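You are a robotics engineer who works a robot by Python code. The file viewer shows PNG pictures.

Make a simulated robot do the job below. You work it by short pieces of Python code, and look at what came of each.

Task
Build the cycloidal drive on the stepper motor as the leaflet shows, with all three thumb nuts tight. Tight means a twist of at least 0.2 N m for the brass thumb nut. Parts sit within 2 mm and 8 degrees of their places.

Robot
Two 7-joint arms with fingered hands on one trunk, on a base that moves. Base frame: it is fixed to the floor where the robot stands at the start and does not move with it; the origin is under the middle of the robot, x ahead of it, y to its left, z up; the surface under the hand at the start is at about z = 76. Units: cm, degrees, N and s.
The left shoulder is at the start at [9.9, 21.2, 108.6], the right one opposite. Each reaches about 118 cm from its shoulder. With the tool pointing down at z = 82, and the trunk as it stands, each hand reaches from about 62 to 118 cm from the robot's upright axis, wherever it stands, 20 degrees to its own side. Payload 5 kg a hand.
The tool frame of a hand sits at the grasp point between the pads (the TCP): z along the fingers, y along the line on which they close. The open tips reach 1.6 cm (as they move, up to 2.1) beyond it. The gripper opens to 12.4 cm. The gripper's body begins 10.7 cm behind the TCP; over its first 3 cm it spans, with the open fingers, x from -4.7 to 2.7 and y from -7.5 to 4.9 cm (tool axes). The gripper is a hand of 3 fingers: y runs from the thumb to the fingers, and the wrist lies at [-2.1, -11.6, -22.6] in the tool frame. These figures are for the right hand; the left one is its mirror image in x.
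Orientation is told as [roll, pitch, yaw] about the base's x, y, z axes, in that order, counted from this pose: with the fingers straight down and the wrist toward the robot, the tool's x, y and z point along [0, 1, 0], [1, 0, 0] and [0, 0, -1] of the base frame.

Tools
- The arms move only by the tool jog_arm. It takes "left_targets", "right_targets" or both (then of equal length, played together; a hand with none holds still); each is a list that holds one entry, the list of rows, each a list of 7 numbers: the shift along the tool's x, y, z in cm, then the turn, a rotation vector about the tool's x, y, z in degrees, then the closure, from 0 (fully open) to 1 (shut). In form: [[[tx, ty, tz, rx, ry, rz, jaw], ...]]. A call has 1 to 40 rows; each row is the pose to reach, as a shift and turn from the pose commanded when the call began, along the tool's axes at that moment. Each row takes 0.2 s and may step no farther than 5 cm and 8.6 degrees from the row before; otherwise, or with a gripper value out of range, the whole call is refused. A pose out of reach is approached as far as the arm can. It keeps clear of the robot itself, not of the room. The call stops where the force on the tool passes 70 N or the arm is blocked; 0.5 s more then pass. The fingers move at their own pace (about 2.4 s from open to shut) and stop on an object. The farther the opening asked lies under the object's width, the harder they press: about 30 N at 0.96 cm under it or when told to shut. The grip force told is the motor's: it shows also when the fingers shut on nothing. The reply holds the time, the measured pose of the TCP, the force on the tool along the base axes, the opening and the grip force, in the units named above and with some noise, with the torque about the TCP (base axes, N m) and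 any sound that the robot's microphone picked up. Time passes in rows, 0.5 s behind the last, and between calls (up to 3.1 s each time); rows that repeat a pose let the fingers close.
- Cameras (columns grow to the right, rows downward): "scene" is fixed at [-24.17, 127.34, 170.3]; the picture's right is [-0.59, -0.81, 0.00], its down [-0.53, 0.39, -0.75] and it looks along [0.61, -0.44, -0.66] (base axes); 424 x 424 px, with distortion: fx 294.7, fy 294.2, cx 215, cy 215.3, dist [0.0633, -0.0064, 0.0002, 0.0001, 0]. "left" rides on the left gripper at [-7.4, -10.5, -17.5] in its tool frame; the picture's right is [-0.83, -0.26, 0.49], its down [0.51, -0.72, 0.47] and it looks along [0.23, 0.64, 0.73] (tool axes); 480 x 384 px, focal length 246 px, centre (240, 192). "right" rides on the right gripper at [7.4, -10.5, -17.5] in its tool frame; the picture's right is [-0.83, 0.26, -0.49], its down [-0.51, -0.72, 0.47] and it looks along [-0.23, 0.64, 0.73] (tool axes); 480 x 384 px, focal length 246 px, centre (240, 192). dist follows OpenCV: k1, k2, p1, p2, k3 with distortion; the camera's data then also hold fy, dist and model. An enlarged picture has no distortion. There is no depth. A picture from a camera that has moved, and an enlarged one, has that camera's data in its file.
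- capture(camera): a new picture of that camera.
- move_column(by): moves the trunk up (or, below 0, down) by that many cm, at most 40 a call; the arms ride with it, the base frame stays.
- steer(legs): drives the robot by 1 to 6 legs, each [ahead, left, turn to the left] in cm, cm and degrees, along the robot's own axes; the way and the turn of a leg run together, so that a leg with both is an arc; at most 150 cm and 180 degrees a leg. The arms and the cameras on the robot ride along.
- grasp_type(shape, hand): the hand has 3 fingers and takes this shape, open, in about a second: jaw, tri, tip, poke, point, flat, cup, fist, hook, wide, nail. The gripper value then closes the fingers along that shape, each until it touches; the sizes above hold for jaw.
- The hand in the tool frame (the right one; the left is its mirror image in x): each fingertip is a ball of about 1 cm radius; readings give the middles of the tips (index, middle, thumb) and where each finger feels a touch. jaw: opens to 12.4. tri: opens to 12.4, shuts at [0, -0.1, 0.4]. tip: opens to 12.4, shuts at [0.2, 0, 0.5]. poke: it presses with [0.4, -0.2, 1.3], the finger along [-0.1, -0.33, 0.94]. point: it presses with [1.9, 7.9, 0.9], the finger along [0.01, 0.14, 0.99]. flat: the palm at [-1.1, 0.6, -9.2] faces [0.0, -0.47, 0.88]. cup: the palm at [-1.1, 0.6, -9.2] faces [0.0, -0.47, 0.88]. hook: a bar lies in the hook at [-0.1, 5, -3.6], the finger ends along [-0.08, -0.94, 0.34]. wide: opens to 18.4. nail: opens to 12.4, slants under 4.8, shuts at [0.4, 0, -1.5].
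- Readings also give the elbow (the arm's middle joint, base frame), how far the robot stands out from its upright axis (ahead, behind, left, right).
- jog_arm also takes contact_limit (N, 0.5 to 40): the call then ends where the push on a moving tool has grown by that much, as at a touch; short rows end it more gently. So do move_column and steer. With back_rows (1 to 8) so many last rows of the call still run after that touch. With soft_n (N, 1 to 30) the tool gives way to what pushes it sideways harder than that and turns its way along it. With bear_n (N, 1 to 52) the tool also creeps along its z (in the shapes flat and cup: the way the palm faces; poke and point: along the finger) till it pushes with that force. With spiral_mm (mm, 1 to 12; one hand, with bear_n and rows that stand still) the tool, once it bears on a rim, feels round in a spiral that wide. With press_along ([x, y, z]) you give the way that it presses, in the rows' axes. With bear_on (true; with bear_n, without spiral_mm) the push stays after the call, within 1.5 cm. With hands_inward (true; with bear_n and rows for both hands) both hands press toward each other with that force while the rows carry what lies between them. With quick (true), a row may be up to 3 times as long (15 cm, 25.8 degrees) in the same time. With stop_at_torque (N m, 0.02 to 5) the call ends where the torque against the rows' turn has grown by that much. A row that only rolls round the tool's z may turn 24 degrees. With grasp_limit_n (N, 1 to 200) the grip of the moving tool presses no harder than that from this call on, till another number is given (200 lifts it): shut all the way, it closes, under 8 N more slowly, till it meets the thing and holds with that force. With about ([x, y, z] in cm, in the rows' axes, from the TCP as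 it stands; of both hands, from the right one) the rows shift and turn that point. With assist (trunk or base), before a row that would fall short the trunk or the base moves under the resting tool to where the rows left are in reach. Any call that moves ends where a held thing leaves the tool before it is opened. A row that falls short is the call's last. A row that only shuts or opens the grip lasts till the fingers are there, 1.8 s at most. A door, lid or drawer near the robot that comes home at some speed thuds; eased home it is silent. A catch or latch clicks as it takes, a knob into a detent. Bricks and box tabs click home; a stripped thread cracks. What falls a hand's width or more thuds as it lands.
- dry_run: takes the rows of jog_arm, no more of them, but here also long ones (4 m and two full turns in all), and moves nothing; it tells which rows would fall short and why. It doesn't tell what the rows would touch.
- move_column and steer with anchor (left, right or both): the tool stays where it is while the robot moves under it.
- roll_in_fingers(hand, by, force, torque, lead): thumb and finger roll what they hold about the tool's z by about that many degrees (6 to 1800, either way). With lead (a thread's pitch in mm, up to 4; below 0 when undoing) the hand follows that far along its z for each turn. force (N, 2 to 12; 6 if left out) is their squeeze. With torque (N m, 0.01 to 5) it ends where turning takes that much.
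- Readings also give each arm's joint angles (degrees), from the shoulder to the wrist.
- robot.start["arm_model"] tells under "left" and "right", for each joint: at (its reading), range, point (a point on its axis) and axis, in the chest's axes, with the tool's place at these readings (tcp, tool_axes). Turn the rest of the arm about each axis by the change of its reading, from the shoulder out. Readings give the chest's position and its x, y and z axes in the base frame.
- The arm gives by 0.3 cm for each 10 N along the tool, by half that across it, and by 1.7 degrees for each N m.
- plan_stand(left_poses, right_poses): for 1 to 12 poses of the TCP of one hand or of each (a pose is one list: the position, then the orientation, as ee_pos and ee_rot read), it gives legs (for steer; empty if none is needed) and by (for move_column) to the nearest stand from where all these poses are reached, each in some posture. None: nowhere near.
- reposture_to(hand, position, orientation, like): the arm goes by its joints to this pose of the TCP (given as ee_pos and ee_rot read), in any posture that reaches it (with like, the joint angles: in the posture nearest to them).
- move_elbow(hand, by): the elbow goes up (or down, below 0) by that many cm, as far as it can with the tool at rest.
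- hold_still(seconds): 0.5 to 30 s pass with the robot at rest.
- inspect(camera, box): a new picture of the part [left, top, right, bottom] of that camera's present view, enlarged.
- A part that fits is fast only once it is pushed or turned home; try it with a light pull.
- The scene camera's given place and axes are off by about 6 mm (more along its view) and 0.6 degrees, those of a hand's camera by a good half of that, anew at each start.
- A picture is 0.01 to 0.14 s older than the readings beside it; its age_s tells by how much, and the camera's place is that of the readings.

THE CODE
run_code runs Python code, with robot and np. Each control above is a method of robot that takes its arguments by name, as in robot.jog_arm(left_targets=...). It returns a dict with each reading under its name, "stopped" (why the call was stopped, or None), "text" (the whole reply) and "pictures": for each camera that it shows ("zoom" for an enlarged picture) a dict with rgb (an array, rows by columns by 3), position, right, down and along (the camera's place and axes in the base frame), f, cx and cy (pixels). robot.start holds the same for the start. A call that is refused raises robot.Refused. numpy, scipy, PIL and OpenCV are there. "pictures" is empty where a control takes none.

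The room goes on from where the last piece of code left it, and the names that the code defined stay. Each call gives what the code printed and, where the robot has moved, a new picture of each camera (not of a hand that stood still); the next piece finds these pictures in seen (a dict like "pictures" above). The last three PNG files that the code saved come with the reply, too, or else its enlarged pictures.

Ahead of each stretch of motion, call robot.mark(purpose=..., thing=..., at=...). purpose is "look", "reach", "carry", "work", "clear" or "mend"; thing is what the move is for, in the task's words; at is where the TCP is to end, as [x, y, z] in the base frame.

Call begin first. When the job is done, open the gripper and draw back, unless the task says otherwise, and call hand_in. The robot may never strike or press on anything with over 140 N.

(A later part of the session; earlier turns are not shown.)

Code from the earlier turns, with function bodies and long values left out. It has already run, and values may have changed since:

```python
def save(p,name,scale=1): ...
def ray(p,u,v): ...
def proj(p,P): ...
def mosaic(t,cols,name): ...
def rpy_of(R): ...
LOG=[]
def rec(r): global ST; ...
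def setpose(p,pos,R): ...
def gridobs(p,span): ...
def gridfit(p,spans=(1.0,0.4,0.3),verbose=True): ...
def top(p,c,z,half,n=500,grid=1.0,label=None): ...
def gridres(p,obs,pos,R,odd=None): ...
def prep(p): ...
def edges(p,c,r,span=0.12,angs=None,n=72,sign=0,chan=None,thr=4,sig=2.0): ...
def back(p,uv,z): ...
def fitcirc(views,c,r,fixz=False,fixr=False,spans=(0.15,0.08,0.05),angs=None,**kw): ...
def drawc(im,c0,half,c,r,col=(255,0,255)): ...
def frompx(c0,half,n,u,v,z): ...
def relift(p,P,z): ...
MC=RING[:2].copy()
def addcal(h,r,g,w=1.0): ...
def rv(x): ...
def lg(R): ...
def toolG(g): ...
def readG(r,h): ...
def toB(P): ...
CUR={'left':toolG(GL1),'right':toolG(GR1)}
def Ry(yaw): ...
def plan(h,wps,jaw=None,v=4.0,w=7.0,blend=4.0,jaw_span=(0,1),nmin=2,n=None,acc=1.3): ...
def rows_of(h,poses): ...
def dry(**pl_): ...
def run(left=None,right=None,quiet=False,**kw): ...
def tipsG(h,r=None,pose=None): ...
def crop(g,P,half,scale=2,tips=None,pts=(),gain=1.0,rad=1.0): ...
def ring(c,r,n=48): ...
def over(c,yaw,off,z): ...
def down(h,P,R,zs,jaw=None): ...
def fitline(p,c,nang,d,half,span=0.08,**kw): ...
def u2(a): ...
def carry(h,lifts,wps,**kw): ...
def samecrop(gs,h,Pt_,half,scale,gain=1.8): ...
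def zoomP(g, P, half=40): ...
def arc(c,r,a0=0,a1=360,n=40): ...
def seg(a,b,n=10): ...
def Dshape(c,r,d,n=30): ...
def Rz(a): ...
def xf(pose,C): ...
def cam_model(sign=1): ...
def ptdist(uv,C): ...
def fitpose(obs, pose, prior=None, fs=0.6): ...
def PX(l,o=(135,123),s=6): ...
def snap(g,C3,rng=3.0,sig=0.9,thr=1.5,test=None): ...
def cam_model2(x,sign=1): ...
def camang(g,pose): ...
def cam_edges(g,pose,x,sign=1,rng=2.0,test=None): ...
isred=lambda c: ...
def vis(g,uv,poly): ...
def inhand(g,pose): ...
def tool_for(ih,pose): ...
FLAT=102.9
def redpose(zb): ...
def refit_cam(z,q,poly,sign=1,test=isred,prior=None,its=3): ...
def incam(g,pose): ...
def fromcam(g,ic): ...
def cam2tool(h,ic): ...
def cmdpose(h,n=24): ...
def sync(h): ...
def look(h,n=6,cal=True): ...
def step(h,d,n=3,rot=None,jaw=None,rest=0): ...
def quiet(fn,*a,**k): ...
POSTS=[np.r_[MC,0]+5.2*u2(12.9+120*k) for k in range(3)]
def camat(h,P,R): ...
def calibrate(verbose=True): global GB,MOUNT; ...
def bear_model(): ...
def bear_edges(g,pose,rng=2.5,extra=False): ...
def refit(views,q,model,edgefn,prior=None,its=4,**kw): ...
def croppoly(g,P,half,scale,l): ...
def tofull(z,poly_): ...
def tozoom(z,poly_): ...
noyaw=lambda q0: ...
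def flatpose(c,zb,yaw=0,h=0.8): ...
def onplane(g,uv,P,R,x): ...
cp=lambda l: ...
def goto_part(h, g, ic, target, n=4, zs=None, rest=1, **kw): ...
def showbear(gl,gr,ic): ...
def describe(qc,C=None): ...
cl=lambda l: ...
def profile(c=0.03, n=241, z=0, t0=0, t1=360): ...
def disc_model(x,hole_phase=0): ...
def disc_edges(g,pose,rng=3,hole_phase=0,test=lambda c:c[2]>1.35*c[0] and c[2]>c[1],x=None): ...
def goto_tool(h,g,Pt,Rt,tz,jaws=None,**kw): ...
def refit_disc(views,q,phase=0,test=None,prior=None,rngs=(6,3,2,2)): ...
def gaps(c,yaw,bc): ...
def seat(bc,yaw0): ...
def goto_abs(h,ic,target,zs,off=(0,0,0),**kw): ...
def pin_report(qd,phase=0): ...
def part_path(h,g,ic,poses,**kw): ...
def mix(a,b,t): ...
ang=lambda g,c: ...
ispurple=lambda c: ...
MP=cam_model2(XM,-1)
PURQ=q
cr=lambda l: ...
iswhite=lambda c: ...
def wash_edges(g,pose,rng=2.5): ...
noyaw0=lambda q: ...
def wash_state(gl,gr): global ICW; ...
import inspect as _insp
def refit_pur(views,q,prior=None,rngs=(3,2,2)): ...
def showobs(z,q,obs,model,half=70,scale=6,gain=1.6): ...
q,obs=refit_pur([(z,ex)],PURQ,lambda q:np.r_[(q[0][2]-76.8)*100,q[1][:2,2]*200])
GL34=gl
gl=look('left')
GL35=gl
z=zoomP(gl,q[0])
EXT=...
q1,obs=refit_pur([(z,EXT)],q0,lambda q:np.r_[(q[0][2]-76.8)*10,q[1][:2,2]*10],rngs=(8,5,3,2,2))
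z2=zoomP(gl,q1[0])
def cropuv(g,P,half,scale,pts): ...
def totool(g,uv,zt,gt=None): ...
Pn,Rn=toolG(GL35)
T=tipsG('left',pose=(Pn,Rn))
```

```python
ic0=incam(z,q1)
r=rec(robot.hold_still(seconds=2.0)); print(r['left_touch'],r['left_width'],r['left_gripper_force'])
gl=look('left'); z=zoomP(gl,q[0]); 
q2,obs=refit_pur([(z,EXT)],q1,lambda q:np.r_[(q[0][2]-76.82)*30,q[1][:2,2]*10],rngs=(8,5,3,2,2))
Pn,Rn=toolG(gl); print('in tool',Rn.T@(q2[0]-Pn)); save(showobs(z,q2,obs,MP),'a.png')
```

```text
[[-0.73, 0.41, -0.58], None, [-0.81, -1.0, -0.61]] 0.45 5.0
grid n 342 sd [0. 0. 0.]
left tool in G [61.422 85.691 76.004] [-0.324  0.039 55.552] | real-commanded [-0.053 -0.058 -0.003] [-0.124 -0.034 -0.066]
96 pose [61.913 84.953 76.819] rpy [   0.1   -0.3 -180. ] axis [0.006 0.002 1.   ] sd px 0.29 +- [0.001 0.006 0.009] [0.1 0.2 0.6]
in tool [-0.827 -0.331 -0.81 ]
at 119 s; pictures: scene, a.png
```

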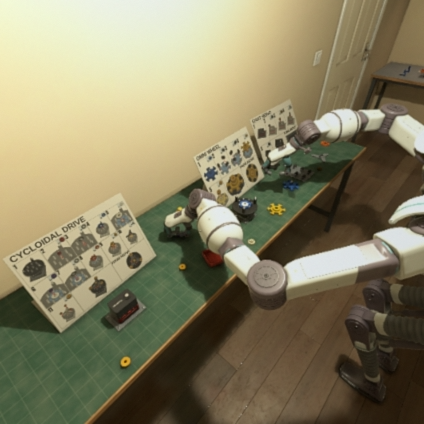

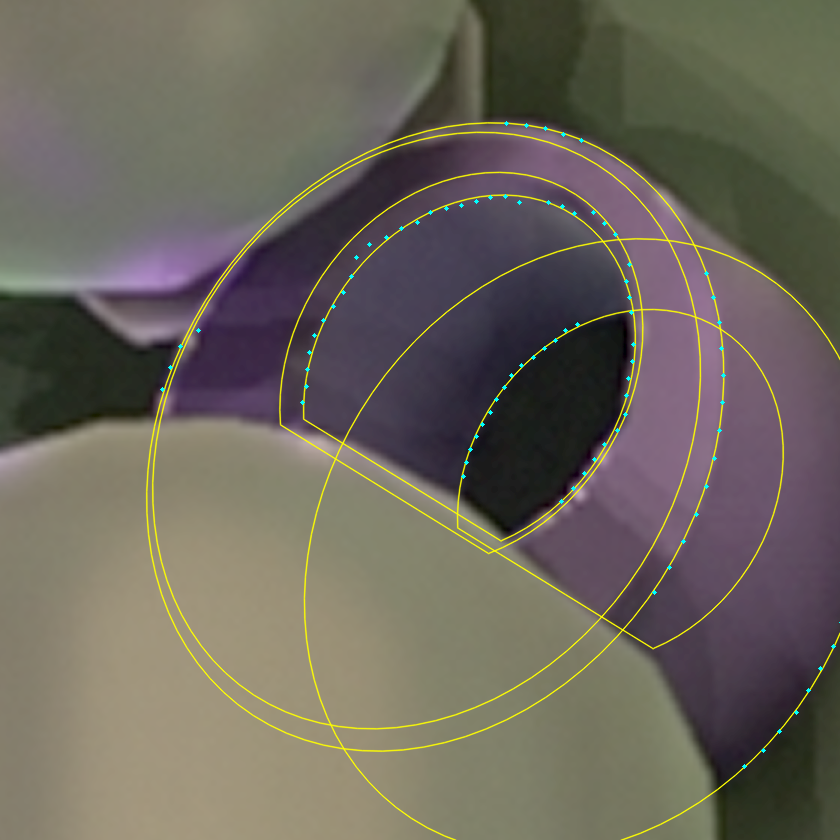

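```python
YP=70
Pt=over(q2[0],YP,(-0.15,-0.27),75.93); Pn,Rn=toolG(gl); P,R=CUR['left']
robot.mark(purpose='mend',thing='purple cam',at=list(toB(Pt)))
ps=[(P,R,0.84)]
for t in (0.15,0.45,0.8,1.0,1.0):
    Rt=rv(lg(Ry(YP)@Rn.T)*t)@Rn; off=np.array([-0.827,-0.331,-0.81])*(1-t)+t*np.array([-0.15,-0.27,-0.87])
    ps.append((q2[0]-[0,0,0.02]-Rt@off+(P-Pn),Rt@Rn.T@R,0.84))
r=run(left=ps)
gl=look('left'); GL36=gl; z=zoomP(gl,q2[0])
q3,obs=refit_pur([(z,None)],q2,lambda q:np.r_[(q[0][2]-76.8)*100,q[1][:2,2]*200],rngs=(5,3,2,2))
Pn,Rn=toolG(gl); print('in tool',Rn.T@(q3[0]-Pn)); save(showobs(z,q3,obs,MP,140,3),'a.png')
```

```text
t 121.0 stopped: None
left [61.8, 85.5, 75.75] [-0.1, 0.1, 70.3] F [1.2, -0.7, 0.2] T [0.01, 0.0, 0.0] w 1.94 g 0.1 [[-0.41, 1.99, -1.42], [1.27, -0.36, -5.69], [-0.21, -2.12, -1.55]]
{"left joints allow a turn about the tool's z of": [140.0, -90.0]}
grid n 324 sd [0.001 0.    0.001]
left tool in G [61.844 85.246 75.804] [-0.088  0.148 70.155] | real-commanded [-0.102 -0.057 -0.137] [-0.285 -0.082  0.096]
119 pose [61.91  84.964 76.8  ] rpy [ -0.    0.  179.9] axis [-0. -0.  1.] sd px 0.30 +- [0.001 0.003 0.003] [0.1 0.1 0.5]
in tool [-0.16  -0.245 -0.995]
at 121 s; pictures: scene, left, a.png
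```

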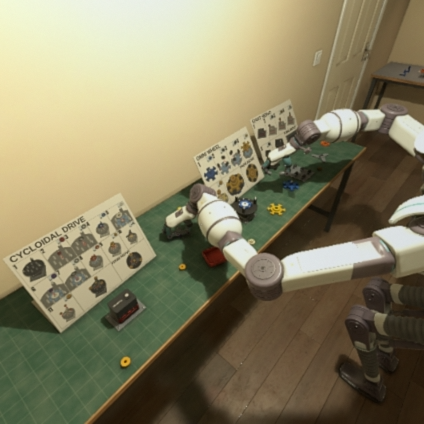

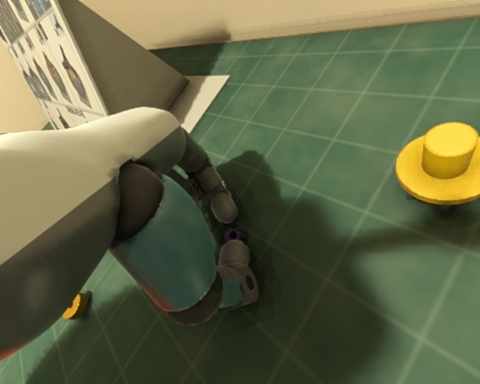

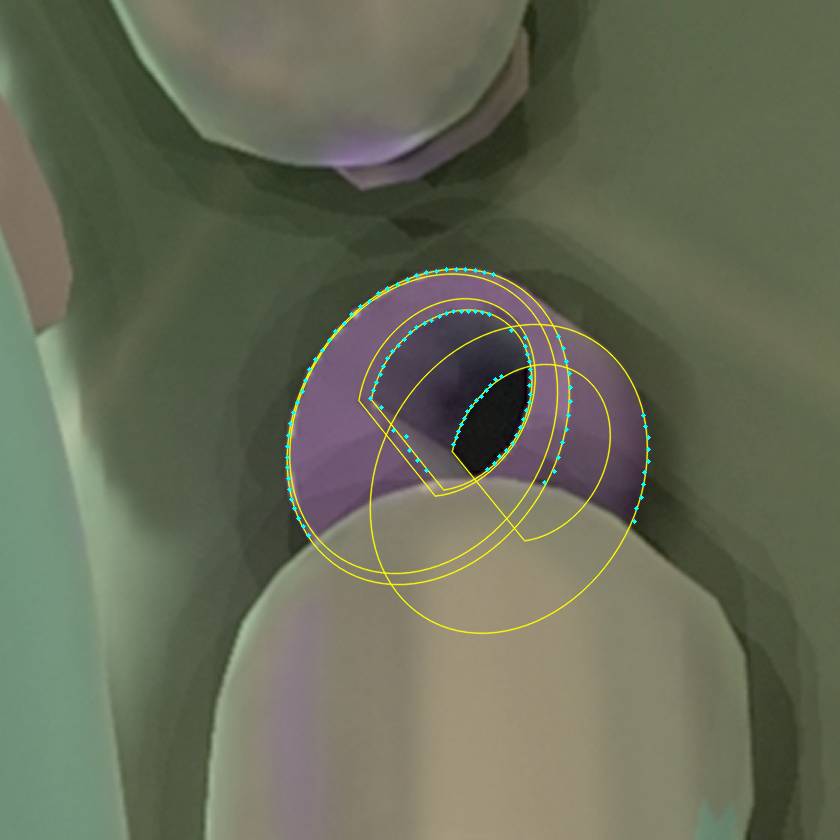

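```python
P,R=CUR['left']; P2=P+[0,0,0.15]
r=run(left=[(P2,R,0.84),(P2,R,0.875),(P2,R,0.91),(P2,R,0.94),(P2,R,0.968),(P2,R,0.968)],grasp_limit_n=4)
gl=look('left'); GL37=gl
z=zoomP(gl,q3[0]); save(crop(z,q3[0],140,3,pts=[xf(q3,c) for c in MP],gain=1.5),'a.png')
```

```text
t 123.4 stopped: None
left [61.65, 85.59, 76.17] [0.0, 0.1, 70.2] F [-0.5, -1.5, -0.9] T [0.02, -0.01, 0.01] w 0.67 g 4.1 [[-0.55, 1.38, -1.38], [1.29, -0.45, -6.52], [-0.27, -1.47, -1.63]]
{'left_mean force': [-0.08, -0.05, 0.03], 'left_touch': [[-0.41, 0.67, -0.62], None, [-0.52, -0.81, -0.62]], 'right_mean force': [0.18, 0.08, -0.06], "left joints allow a turn about the tool's z of": [140.0, -90.0]}
grid n 327 sd [0.001 0.    0.001]
left tool in G [61.752 85.3   76.008] [ 0.013  0.104 70.064] | real-commanded [-0.177  0.051 -0.063] [-0.198  0.013 -0.007]
at 123 s; pictures: scene, left, a.png
```

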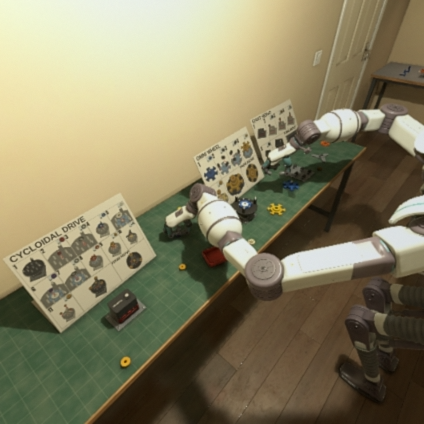

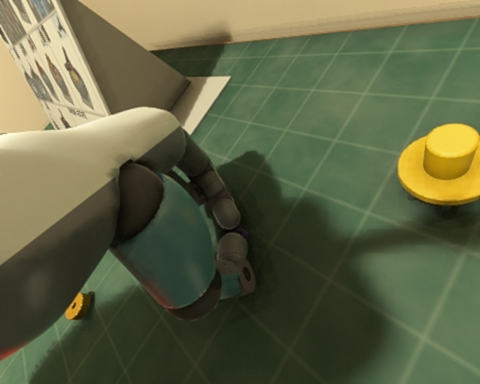

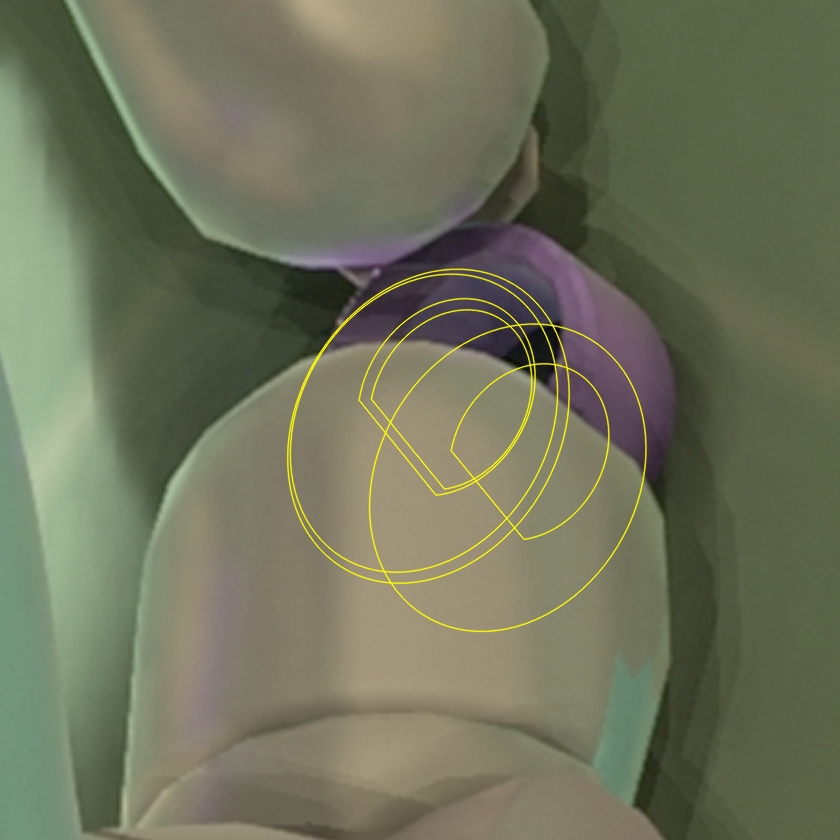

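```python
u,v=proj(z,q3[0])[0]; o=np.array([int(u-140),int(v-140)])
EXT=[np.array([(120,840),(140,540),(200,425),(310,352),(370,335),(450,335),(520,355),(640,455),(675,520),(675,840)])/3+o,
     np.array([(130,150),(200,245),(300,275),(345,280),(365,290),(385,268),(450,238),(490,215),(545,200),(560,50),(400,0)])/3+o]
Pn,Rn=toolG(gl); c=Pn+Rn@np.array([-0.46,-0.07,0]); q0=(np.r_[c[:2],76.8],q3[1])
q4,obs=refit_pur([(z,EXT)],q0,lambda q:np.r_[(q[0][2]-76.8)*100,q[1][:2,2]*100],rngs=(8,5,3,2,2))
print('in tool',Rn.T@(q4[0]-Pn)); save(showobs(z,q4,obs,MP,80,5.2),'a.png'); ICP=incam(gl,q4); ZP=z
```

```text
65 pose [62.186 85.069 76.8  ] rpy [  2.   -0.3 172.9] axis [0.009 0.034 0.999] sd px 0.61 +- [0.004 0.007 0.006] [0.3 0.7 2.8]
in tool [-0.486 -0.071 -0.792]
at 123 s; pictures: a.png
```

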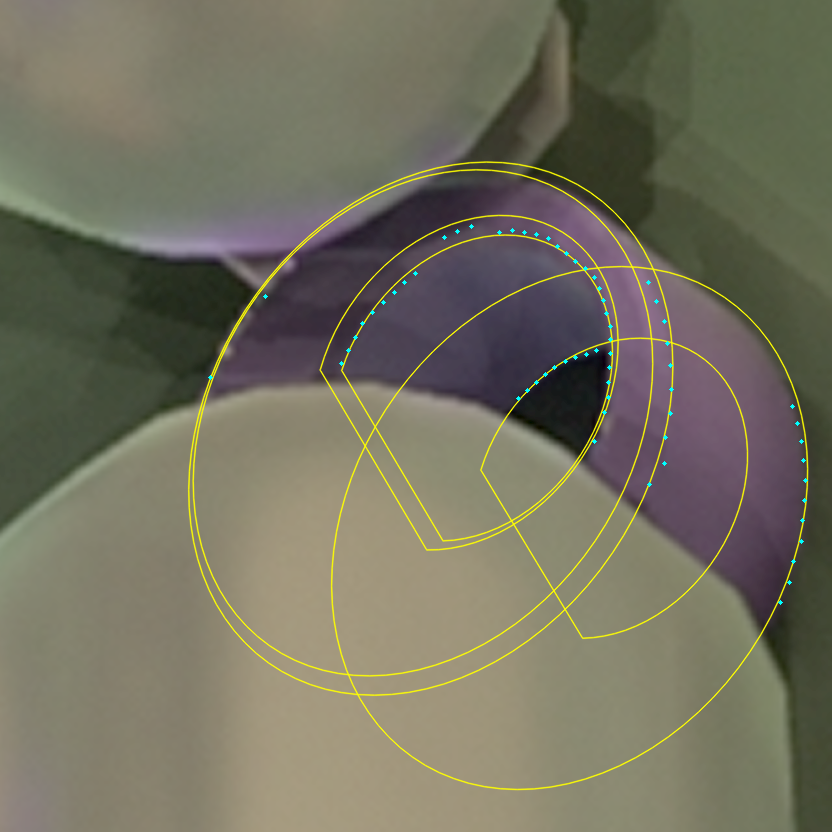

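```python
_isp=ispurple; ispurple=lambda c:True
q0=(q4[0]+np.array([-0.03,-0.05,0]),q3[1])
q4,obs=refit_pur([(z,EXT)],q0,lambda q:np.r_[(q[0][2]-76.8)*100,q[1][:2,2]*100],rngs=(4,3,2,2))
print('in tool',Rn.T@(q4[0]-Pn)); save(showobs(z,q4,obs,MP,80,5.2),'a.png'); ICP=incam(gl,q4)
def purpose_(zb): return (np.r_[MC,zb+0.8]+0.152*u2(FLAT),Rz(FLAT))
Pt,Rt=tool_for(cam2tool('left',ICP),purpose_(84.7)); print(Pt,rpy_of(Rt))
```

```text
78 pose [62.157 85.042 76.801] rpy [  0.4  -0.  173.1] axis [0.001 0.006 1.   ] sd px 0.30 +- [0.001 0.003 0.003] [0.1 0.1 0.8]
in tool [-0.468 -0.106 -0.793]
[55.417 52.628 84.708] [ 0.074 -0.252 -0.133]
at 123 s; pictures: a.png
```

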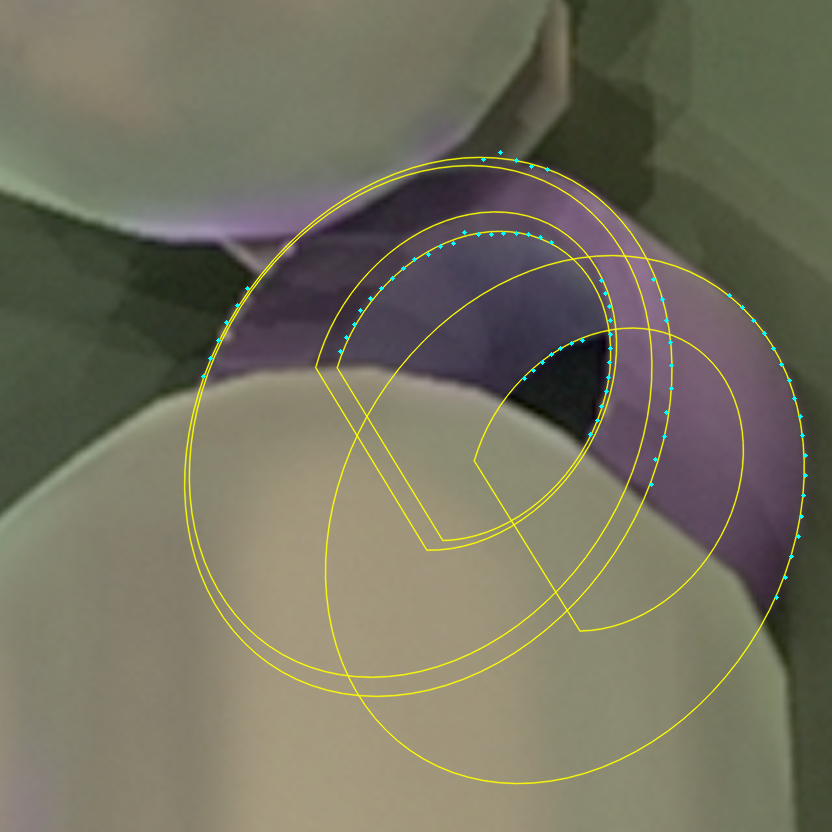

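```python
Pt,Rt=tool_for(cam2tool('left',ICP),purpose_(84.85))
robot.mark(purpose='carry',thing='purple cam',at=list(toB(Pt-[0,0,1.2])))
P,R=CUR['left']
ps=carry('left',[0.4,1.2],[(np.r_[P[:2]+[-0.5,-2],86.0],66),([57,66,89.2],25),(np.r_[Pt[:2],89.0],Rt),(Pt+[0,0,1.0],Rt)],v=4.0,blend=[4,6,2.0])
ps+=down('left',Pt,Rt,Pt[2]+np.array([0.5,0.15,0,0]))
for p in ps: print(p[0].round(1),end=' ')
dry(left=ps)
r=run(left=ps)
gl=look('left'); gr=look('right'); GL38,GR35=gl,gr
qp=fromcam(gl,ICP); print(qp[0],rpy_of(qp[1]@Ry(0)) if False else '',purpose_(84.85)[0])
zl=zoomP(gl,qp[0]); zr=zoomP(gr,qp[0])
mosaic([crop(zl,qp[0],140,3,pts=[xf(qp,c) for c in MP],gain=1.5),crop(zr,qp[0]-[0,0,0.5],105,4,pts=[xf(qp,c) for c in MP],gain=1.5)],2,'a.png')
save(crop(gr,np.r_[MC,85],500,1,gain=1.4),'b.png')
```

```text
[61.9 85.2 76.5] [61.9 85.2 77.3] [61.9 85.  78.2] [61.8 84.6 80.3] [61.5 83.7 83.7] [60.9 81.3 86.3] [60.2 78.3 86.9] [59.4 75.4 87.5] [58.7 72.5 88. ] [57.9 69.6 88.5] [57.2 66.5 89. ] [56.7 63.1 89.1] [56.2 59.4 89.1] [55.8 55.7 89. ] [55.4 52.8 88.4] [55.4 52.6 86.5] [55.4 52.6 85.9] [55.4 52.6 85.4] [55.4 52.6 85. ] [55.4 52.6 84.9] [55.4 52.6 84.9] dry {'left': 21} ['every row is in reach', 'left fingertips at the last pose, as now bent (base frame): [[56.7, 52.4, 86.3], [54.8, 54.3, 91.4], [53.9, 52.7, 86.5]]']
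t 127.8 stopped: None
left [55.46, 52.92, 84.85] [0.0, -0.3, 0.1] F [0.3, 1.0, -0.2] T [-0.02, 0.0, 0.01] w 0.62 g 4.2 [[-0.55, 1.38, -1.38], [1.33, -0.39, -6.64], [-0.35, -1.5, -1.7]]
{'left_touch': [[-0.46, 0.57, -0.6], None, [-0.44, -0.79, -0.61]], "left joints allow a turn about the tool's z of": [210.0, -130.0]}
grid n 380 sd [0.001 0.    0.001]
left tool in G [55.508 52.68  84.8  ] [-0.004 -0.358 -0.013] | real-commanded [ 0.122 -0.004 -0.054] [-0.1   -0.176  0.165]
grid n 393 sd [0.001 0.001 0.001]
right tool in G [58.885 29.877 88.755] [ 0.198  0.203 44.983] | real-commanded [0.038 0.016 0.006] [ 0.005  0.12  -0.007]
[55.394 52.212 85.591]  [55.306 52.159 85.65 ]
at 128 s; pictures: scene, left, a.png, b.png
```

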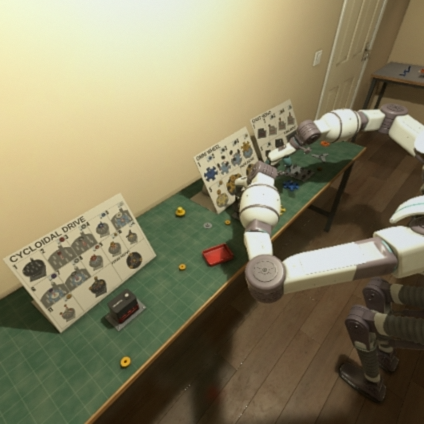

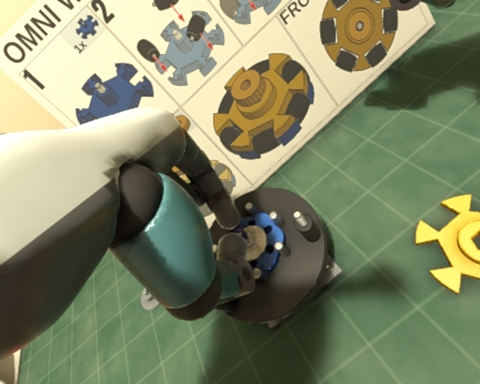

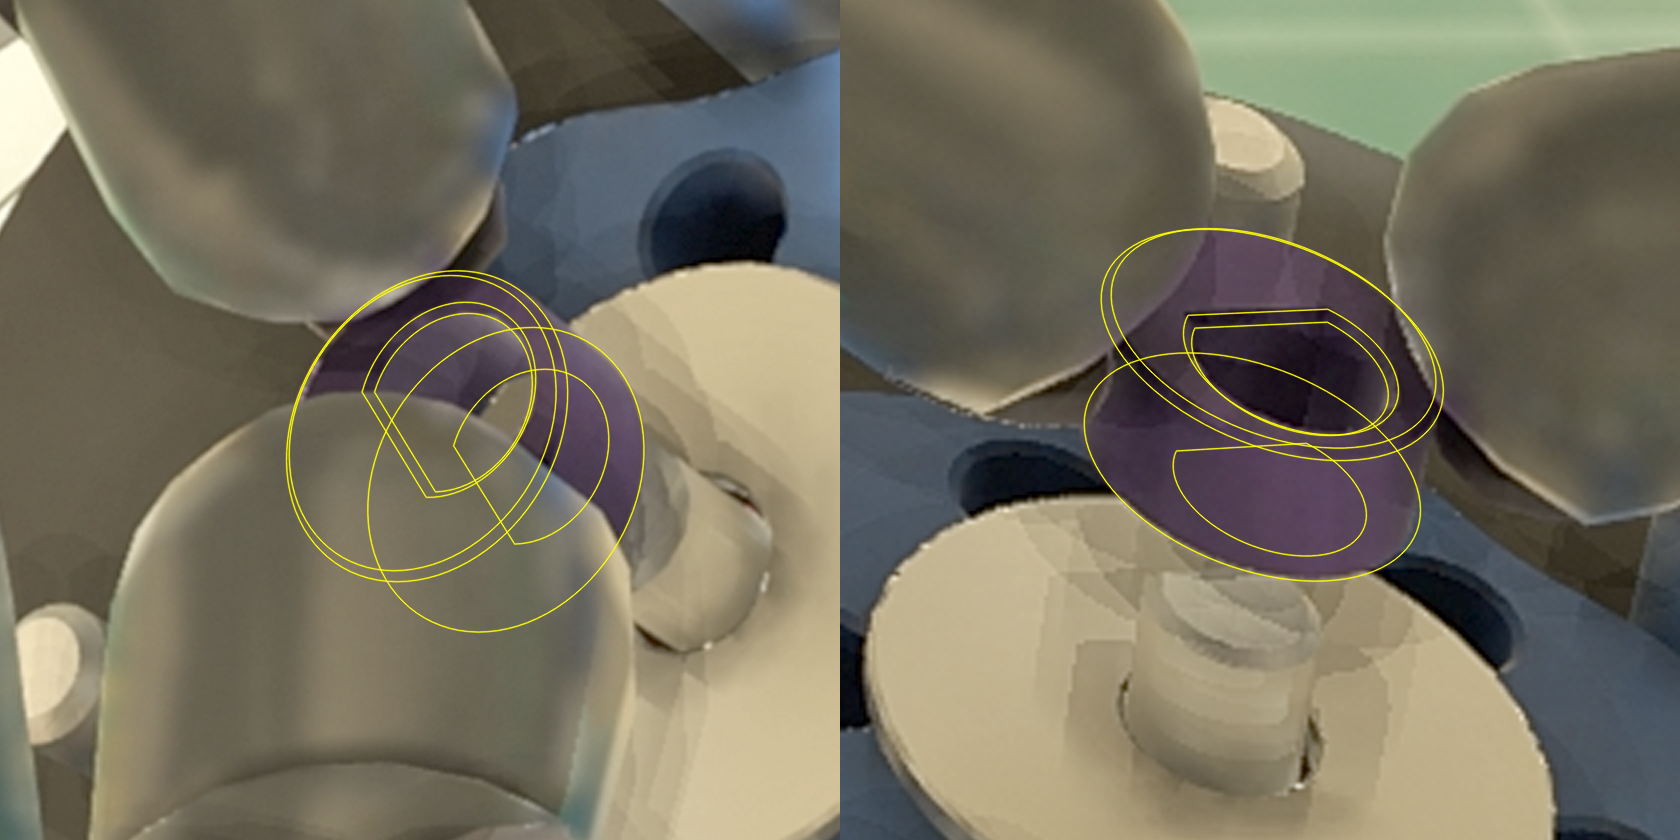

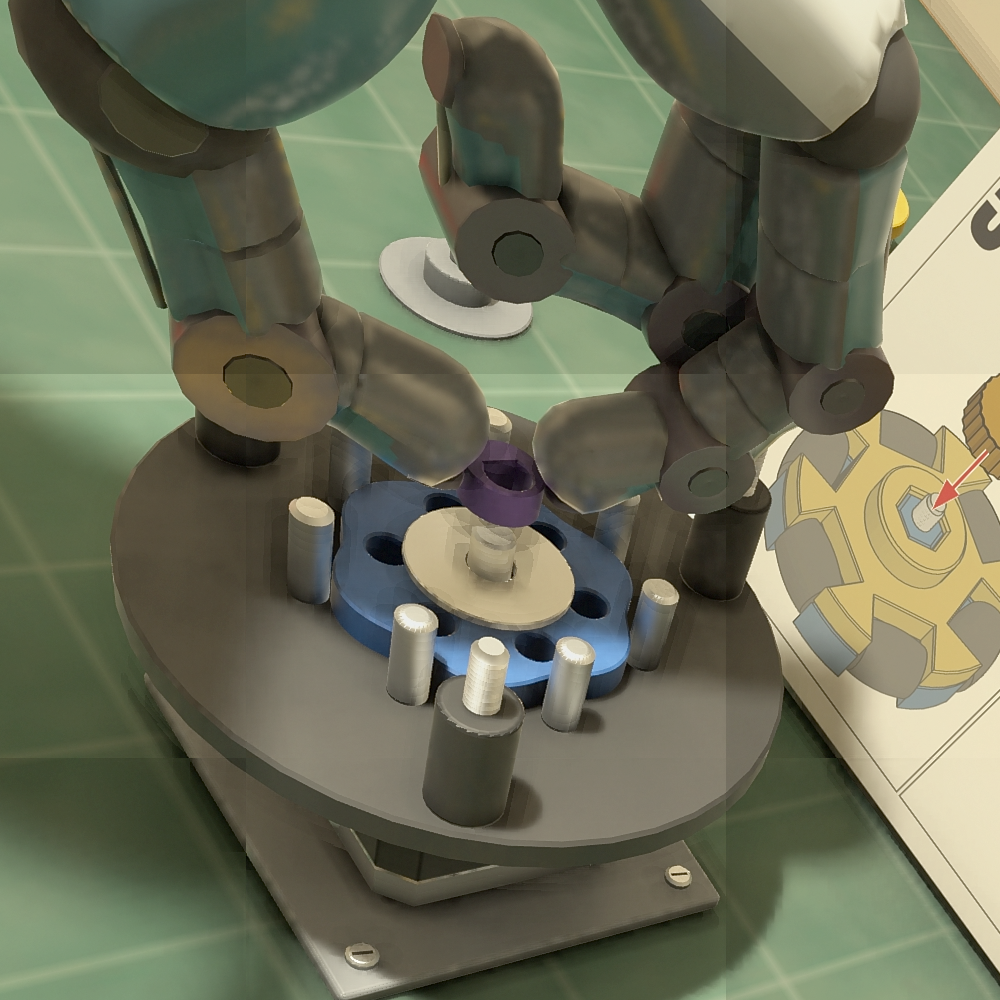

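```python
def pur_state(gl,gr,show=True):
    global ICP
    qp=fromcam(gl,ICP); zl=zoomP(gl,qp[0]); zr=zoomP(gr,qp[0])
    ol=proj(zl,qp[0])[0]-proj(ZP,q4[0])[0]; exl=[e+ol for e in EXT]
    orr=proj(zr,qp[0])[0]-REFR
    q_,obs=refit_pur([(zl,exl),(zr,[e+orr for e in EXR])],qp,None,rngs=(3,2,2))
    ICP=incam(gl,q_); hb=xf(q_,np.array([-0.152,0,-0.8])); print('hole bottom',hb,'err',hb[:2]-MC[:2])
    if show: mosaic([showobs(zl,q_,obs,MP,105,4),showobs(zr,q_,obs,MP,105,4)],2,'a.png')
    return q_
REFR=proj(zr,qp[0])[0]
EXR=[cropuv(zr,qp[0]-[0,0,0.5],105,4,[(0,0),(385,0),(385,220),(345,290),(285,350),(262,410),(150,440),(0,440)]),cropuv(zr,qp[0]-[0,0,0.5],105,4,[(540,100),(538,300),(580,400),(590,460),(720,540),(840,540),(840,100)])]
qp=pur_state(gl,gr)
Pn,Rn=toolG(gl)
def onx(g,uv,xt):
    o=Rn.T@(g['position']-Pn); d=np.array([ray(g,u,v)[1] for u,v in uv])@Rn
    return o+d*((xt-o[0])/d[:,0])[:,None]
print(onx(gr,cropuv(gr,np.r_[MC,85],500,1,[(707,482),(707,517),(843,397),(843,436)]),-1.3).round(2))
print(onx(gr,cropuv(gr,np.r_[MC,85],500,1,[(258,380),(258,440)]),-1.7).round(2))
print('studs in tool',[(Rn.T@(np.r_[p[:2],86.4]-Pn)).round(2) for p in POSTS])
for r_ in LOG:
    if r_.get('left_shape')=='nail' and 54<r_['time']<70: print(r_['time'],r_['left_ee_pos'],r_['left_ee_rot'],r_['left_width'],r_['left_touch'] if 'left_touch' in r_ else '')
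```

```text
210 pose [55.383 52.201 85.616] rpy [  1.5  -0.3 103.2] axis [0.026 0.001 1.   ] sd px 0.31 +- [0.002 0.002 0.002] [0.1 0.1 0.6]
hole bottom [55.397 52.053 84.816] err [0.057 0.042]
[[-1.3   3.27 -1.69]
 [-1.3   3.47 -0.85]
 [-1.3   5.39 -4.03]
 [-1.3   5.66 -3.16]]
[[-1.7  -4.31 -2.98]
 [-1.7  -4.3  -1.84]]
studs in tool [array([ 0.49,  4.91, -1.57]), array([ 3.14, -3.7 , -1.62]), array([-5.64, -1.69, -1.61])]
55.1 [55.29, 52.66, 84.79] [-0.6, 0.1, 34.4] 1.38 [[-0.27, 0.89, -0.64], None, [-0.25, -1.4, -0.57]]
56.8 [55.35, 52.65, 83.76] [-1.0, 0.3, 34.5] 1.38 [[-0.29, 0.96, -0.59], None, [-0.19, -1.39, -0.63]]
58.0 [55.31, 52.69, 83.74] [-1.2, 0.3, 34.4] 1.38 [[-0.29, 1.13, -0.53], None, [-0.24, -1.42, -0.61]]
59.8 [55.36, 52.88, 84.73] [-1.3, 0.4, 34.4] 1.94 
64.7 [52.77, 48.69, 86.58] [-6.9, -0.1, 45.9] 5.94 
67.6 [53.62, 48.61, 84.64] [-6.9, -0.1, 45.9] 5.94 
69.6 [53.64, 48.94, 84.21] [-6.9, -0.1, 45.9] 5.94
at 128 s; pictures: a.png
```

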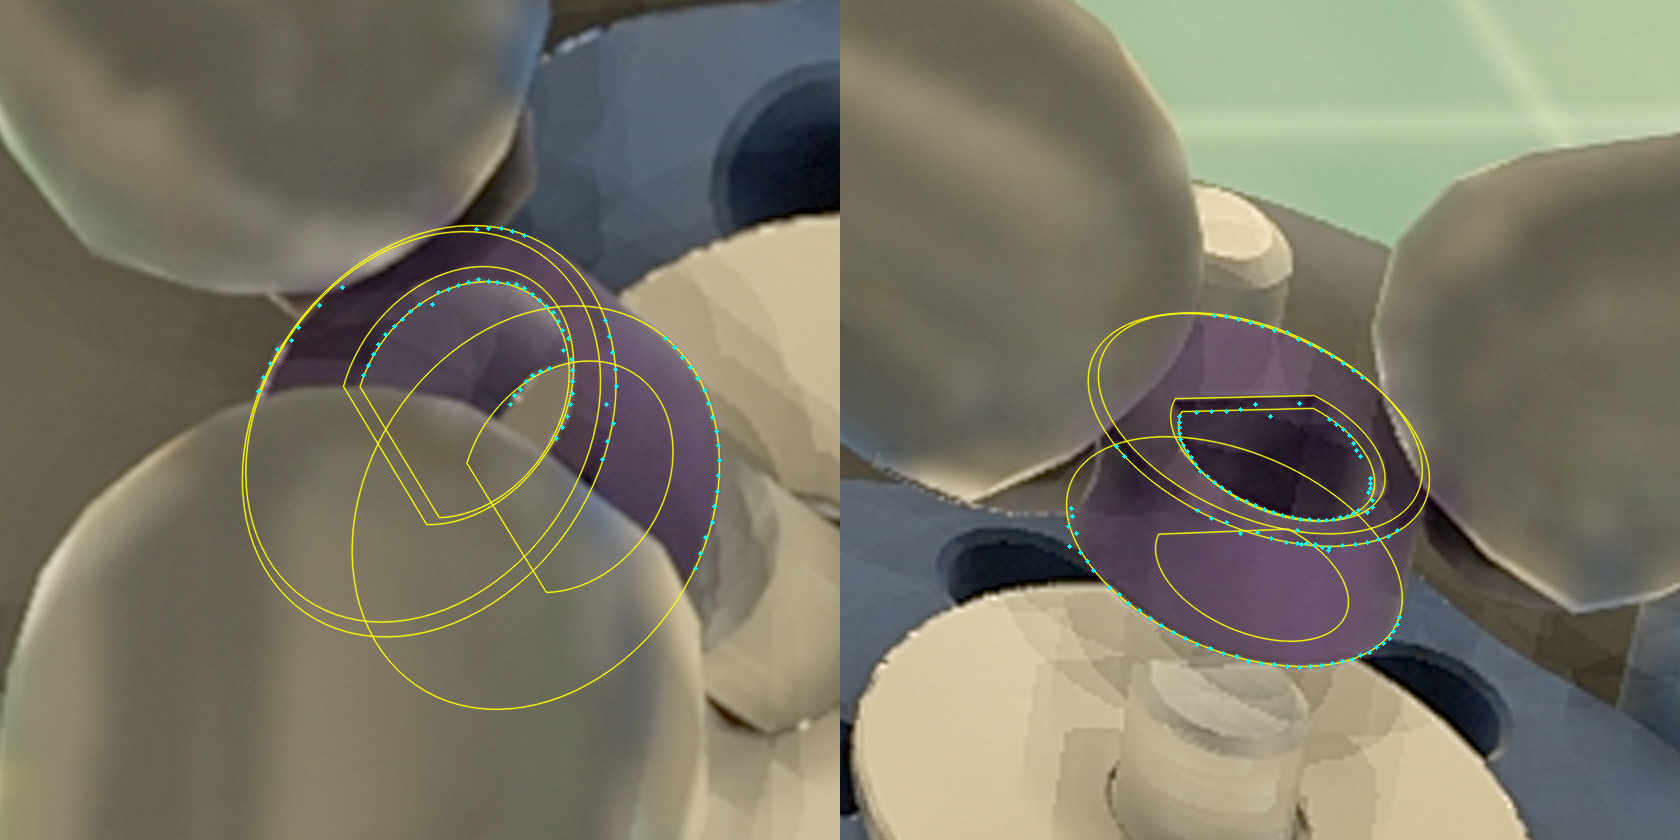

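```python
Pi=Pn+Rn@np.array([-0.8,4.0,-2.6])
stud=np.r_[POSTS[0][:2],86.4]
sp=[arc(stud,0.22),arc(stud-[0,0,0.15],0.3),arc(stud-[0,0,1.4],0.3),arc(stud-[0,0,1.4],0.7)]
mosaic([crop(gl,Pi,280,1.5,gain=2.2,pts=sp),crop(gr,Pi,210,2,gain=1.8,pts=sp)],2,'a.png')
```

```text
at 128 s; pictures: a.png
```

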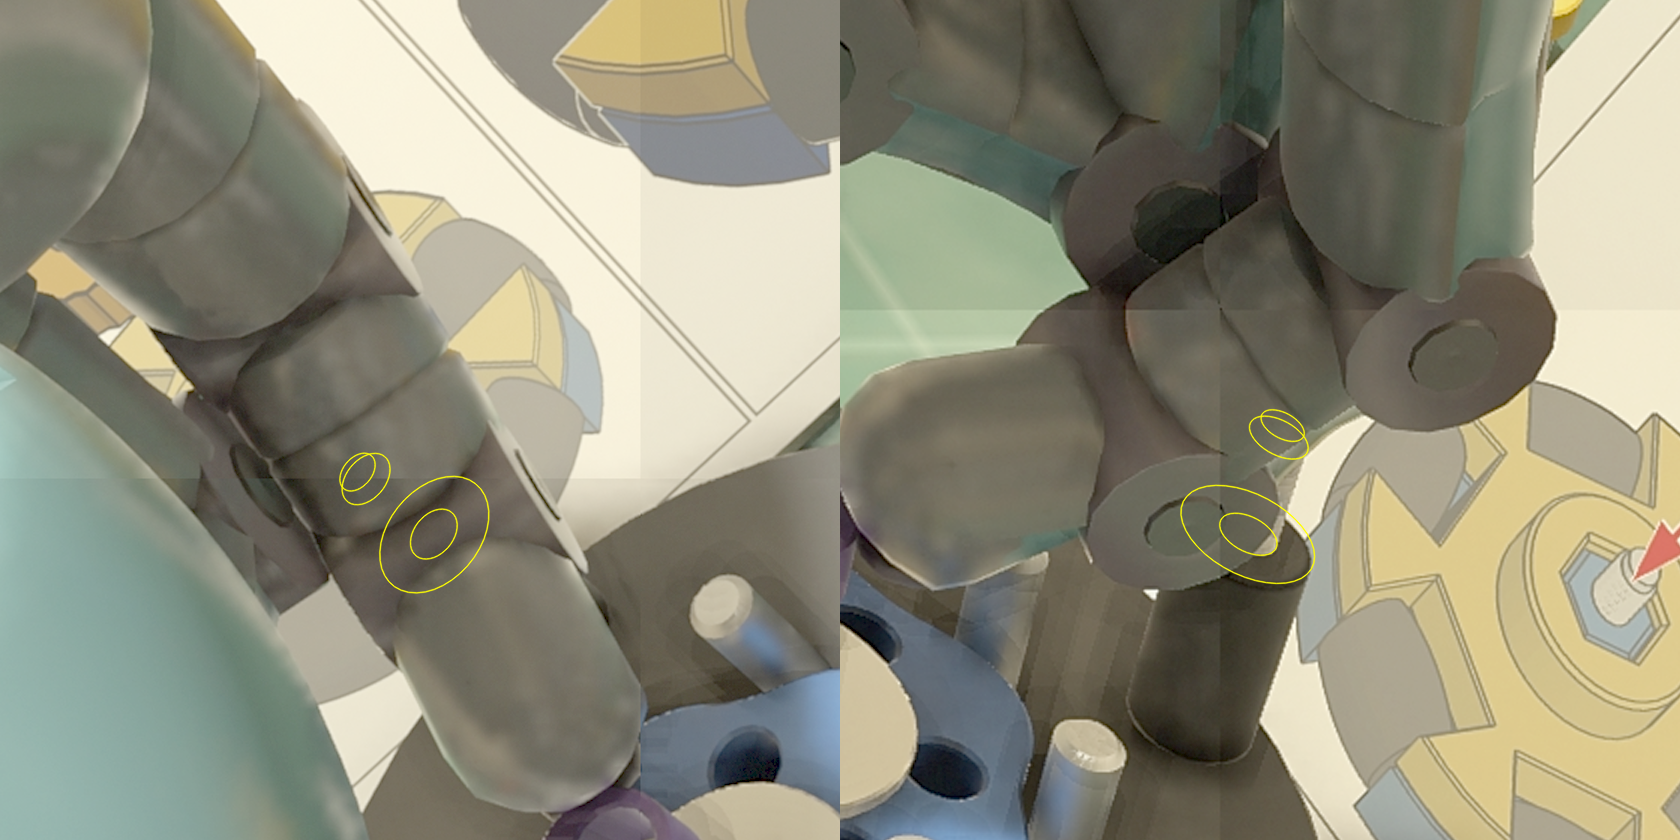

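```python
def tri(views):
    A=np.zeros((3,3));b=np.zeros(3)
    for g,uv in views:
        o,d=ray(g,*uv); M_=np.eye(3)-np.outer(d,d); A+=M_; b+=M_@o
    X=np.linalg.solve(A,b); return X,[np.linalg.norm(proj(g,X)[0]-uv).round(1) for g,uv in views]
JN={}
for nm,a,b in (('DIP',(537,485),(1184-840,525)),('PIP',(369,198),(1452-840,354)),('midPIP',(262,487),(1178-840,222))):
    X,e=tri([(gl,cropuv(gl,Pi,280,1.5,[a])[0]),(gr,cropuv(gr,Pi,210,2,[b])[0])]); JN[nm]=Rn.T@(X-Pn); print(nm,JN[nm].round(2),e)
print(onx(gr,cropuv(gr,Pi,210,2,[(1184-840,590),(1280-840,490),(1300-840,450),(1355-840,410)]),JN['DIP'][0]).round(2))
```

```text
DIP [-1.42  3.23 -1.81] [np.float64(0.1), np.float64(0.1)]
PIP [-1.65  5.14 -4.28] [np.float64(1.6), np.float64(1.2)]
midPIP [ 0.42  3.3  -3.69] [np.float64(0.5), np.float64(0.4)]
[[-1.42  3.41 -1.03]
 [-1.42  4.06 -2.35]
 [-1.42  4.13 -2.83]
 [-1.42  4.53 -3.36]]
at 128 s; pictures: none, as the robot has not moved
```

```python
r=goto_part('left',gl,ICP,purpose_(84.33),n=3,rest=1,contact_limit=3)
gl=look('left'); gr=look('right'); qp=pur_state(gl,gr)
```

```text
shift [-0.053 -0.042 -0.482] turn [ 0.046 -1.49  -0.306]
t 128.8 stopped: None
left [55.18, 52.9, 84.4] [0.2, -1.5, -0.2] F [-0.1, -0.1, -0.1] T [-0.01, -0.01, 0.0] w 0.62 g 4.8 [[-0.55, 1.38, -1.38], [1.33, -0.39, -6.64], [-0.35, -1.5, -1.7]]
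{'left_touch': [[-0.38, 0.58, -0.61], None, [-0.35, -0.83, -0.54]], "left joints allow a turn about the tool's z of": [210.0, -130.0]}
grid n 378 sd [0.001 0.    0.001]
left tool in G [55.351 52.642 84.351] [ 0.196 -1.456 -0.317] | real-commanded [-0.006 -0.005 -0.02 ] [0.076 0.246 0.134]
grid n 396 sd [0.001 0.    0.001]
right tool in G [58.891 29.876 88.748] [ 0.208  0.212 44.983] | real-commanded [ 0.05   0.021 -0.006] [ 0.019  0.075 -0.027]
214 pose [55.218 52.167 85.152] rpy [  0.1  -0.3 102.9] axis [ 0.003 -0.005  1.   ] sd px 0.25 +- [0.001 0.001 0.002] [0.1 0.1 0.4]
hole bottom [55.249 52.023 84.351] err [-0.091  0.012]
at 129 s; pictures: scene, left, a.png
```

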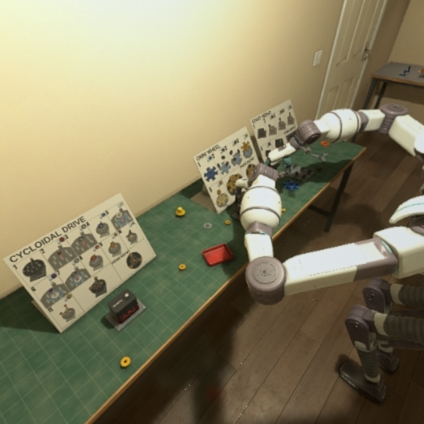

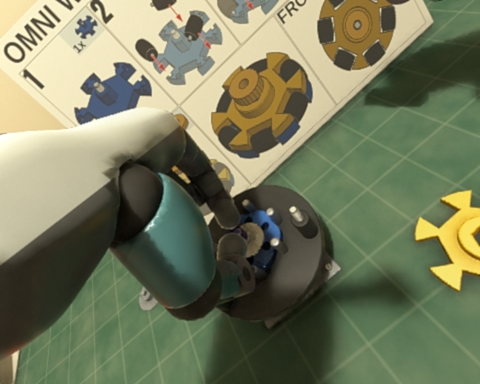

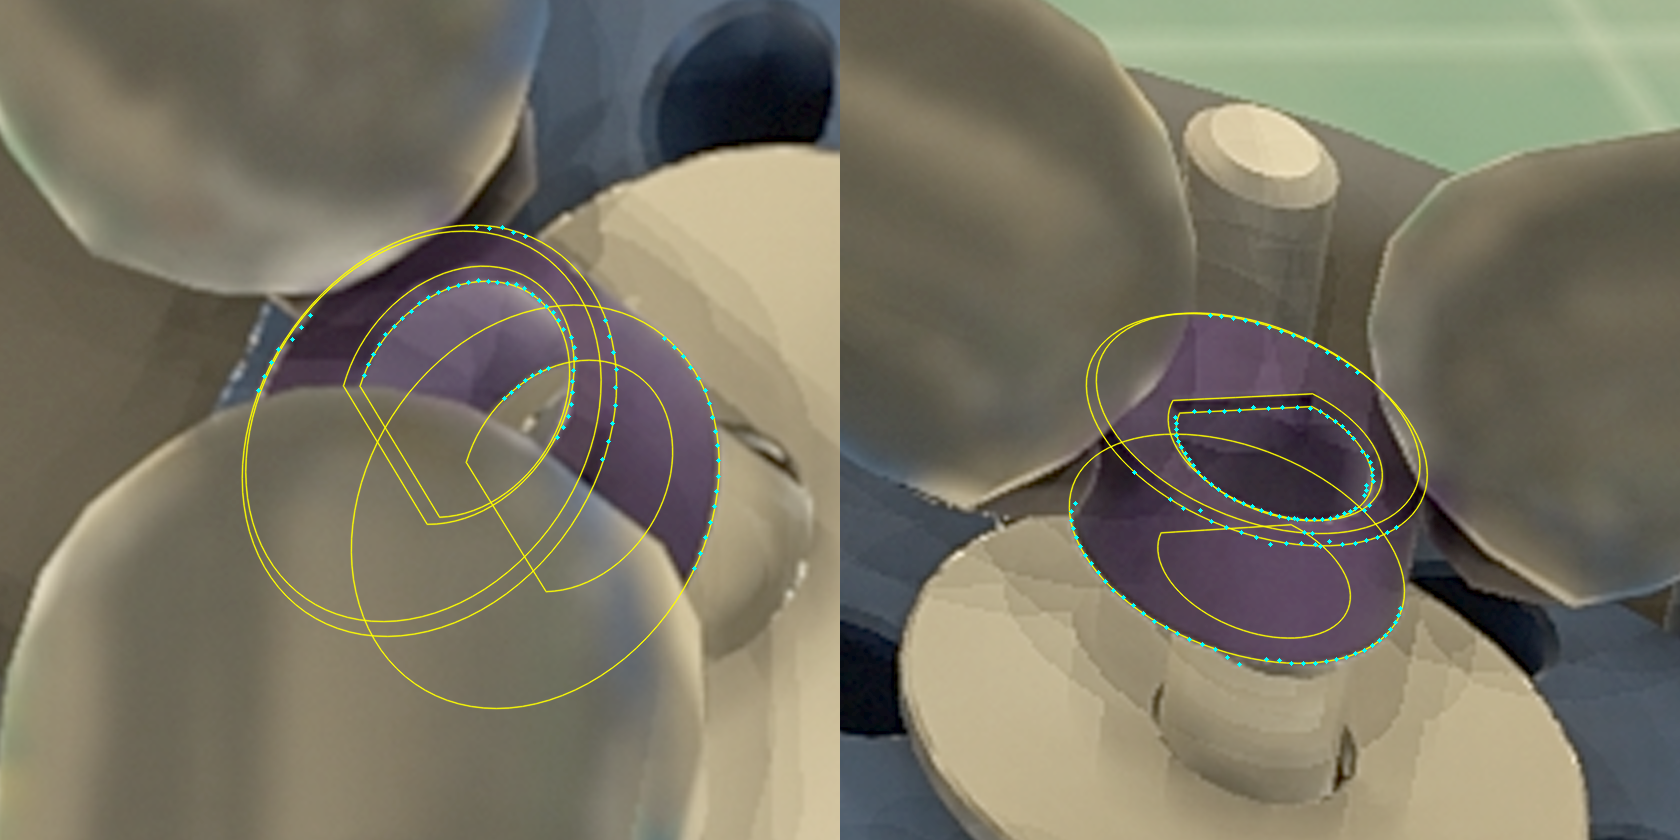

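```python
t0=purpose_(84.3); t0=(t0[0]-[0.015,0,0],t0[1])
poses=[(t0[0]+[0,0,dz],t0[1]) for dz in (0.02,-0.03,-0.12,-0.25,-0.42,-0.6,-0.75,-0.8,-0.8)]
r=part_path('left',gl,ICP,poses,contact_limit=3)
gl=look('left'); gr=look('right'); qp=pur_state(gl,gr)
```

```text
t 130.8 stopped: None
left [55.38, 52.93, 83.55] [-0.1, -2.0, -0.3] F [-1.9, 0.7, -0.1] T [0.0, -0.02, 0.0] w 0.61 g 3.8 [[-0.6, 1.28, -1.42], [1.33, -0.39, -6.64], [-0.17, -1.55, -1.65]]
{'left_touch': [[-0.47, 0.58, -0.56], None, [-0.5, -0.9, -0.53]], "left joints allow a turn about the tool's z of": [210.0, -140.0]}
grid n 364 sd [0.001 0.    0.001]
left tool in G [55.523 52.678 83.508] [-0.088 -1.885 -0.311] | real-commanded [0.074 0.051 0.027] [0.055 0.016 0.138]
grid n 405 sd [0.001 0.    0.001]
right tool in G [58.862 29.893 88.765] [ 0.189  0.204 44.996] | real-commanded [0.02  0.036 0.011] [ 0.012  0.063 -0.009]
210 pose [55.346 52.159 84.312] rpy [  1.5  -0.2 128.7] axis [0.024 0.014 1.   ] sd px 0.35 +- [0.002 0.002 0.003] [0.1 0.2 0.8]
hole bottom [55.422 52.029 83.511] err [0.082 0.019]
at 131 s; pictures: scene, left, a.png
```

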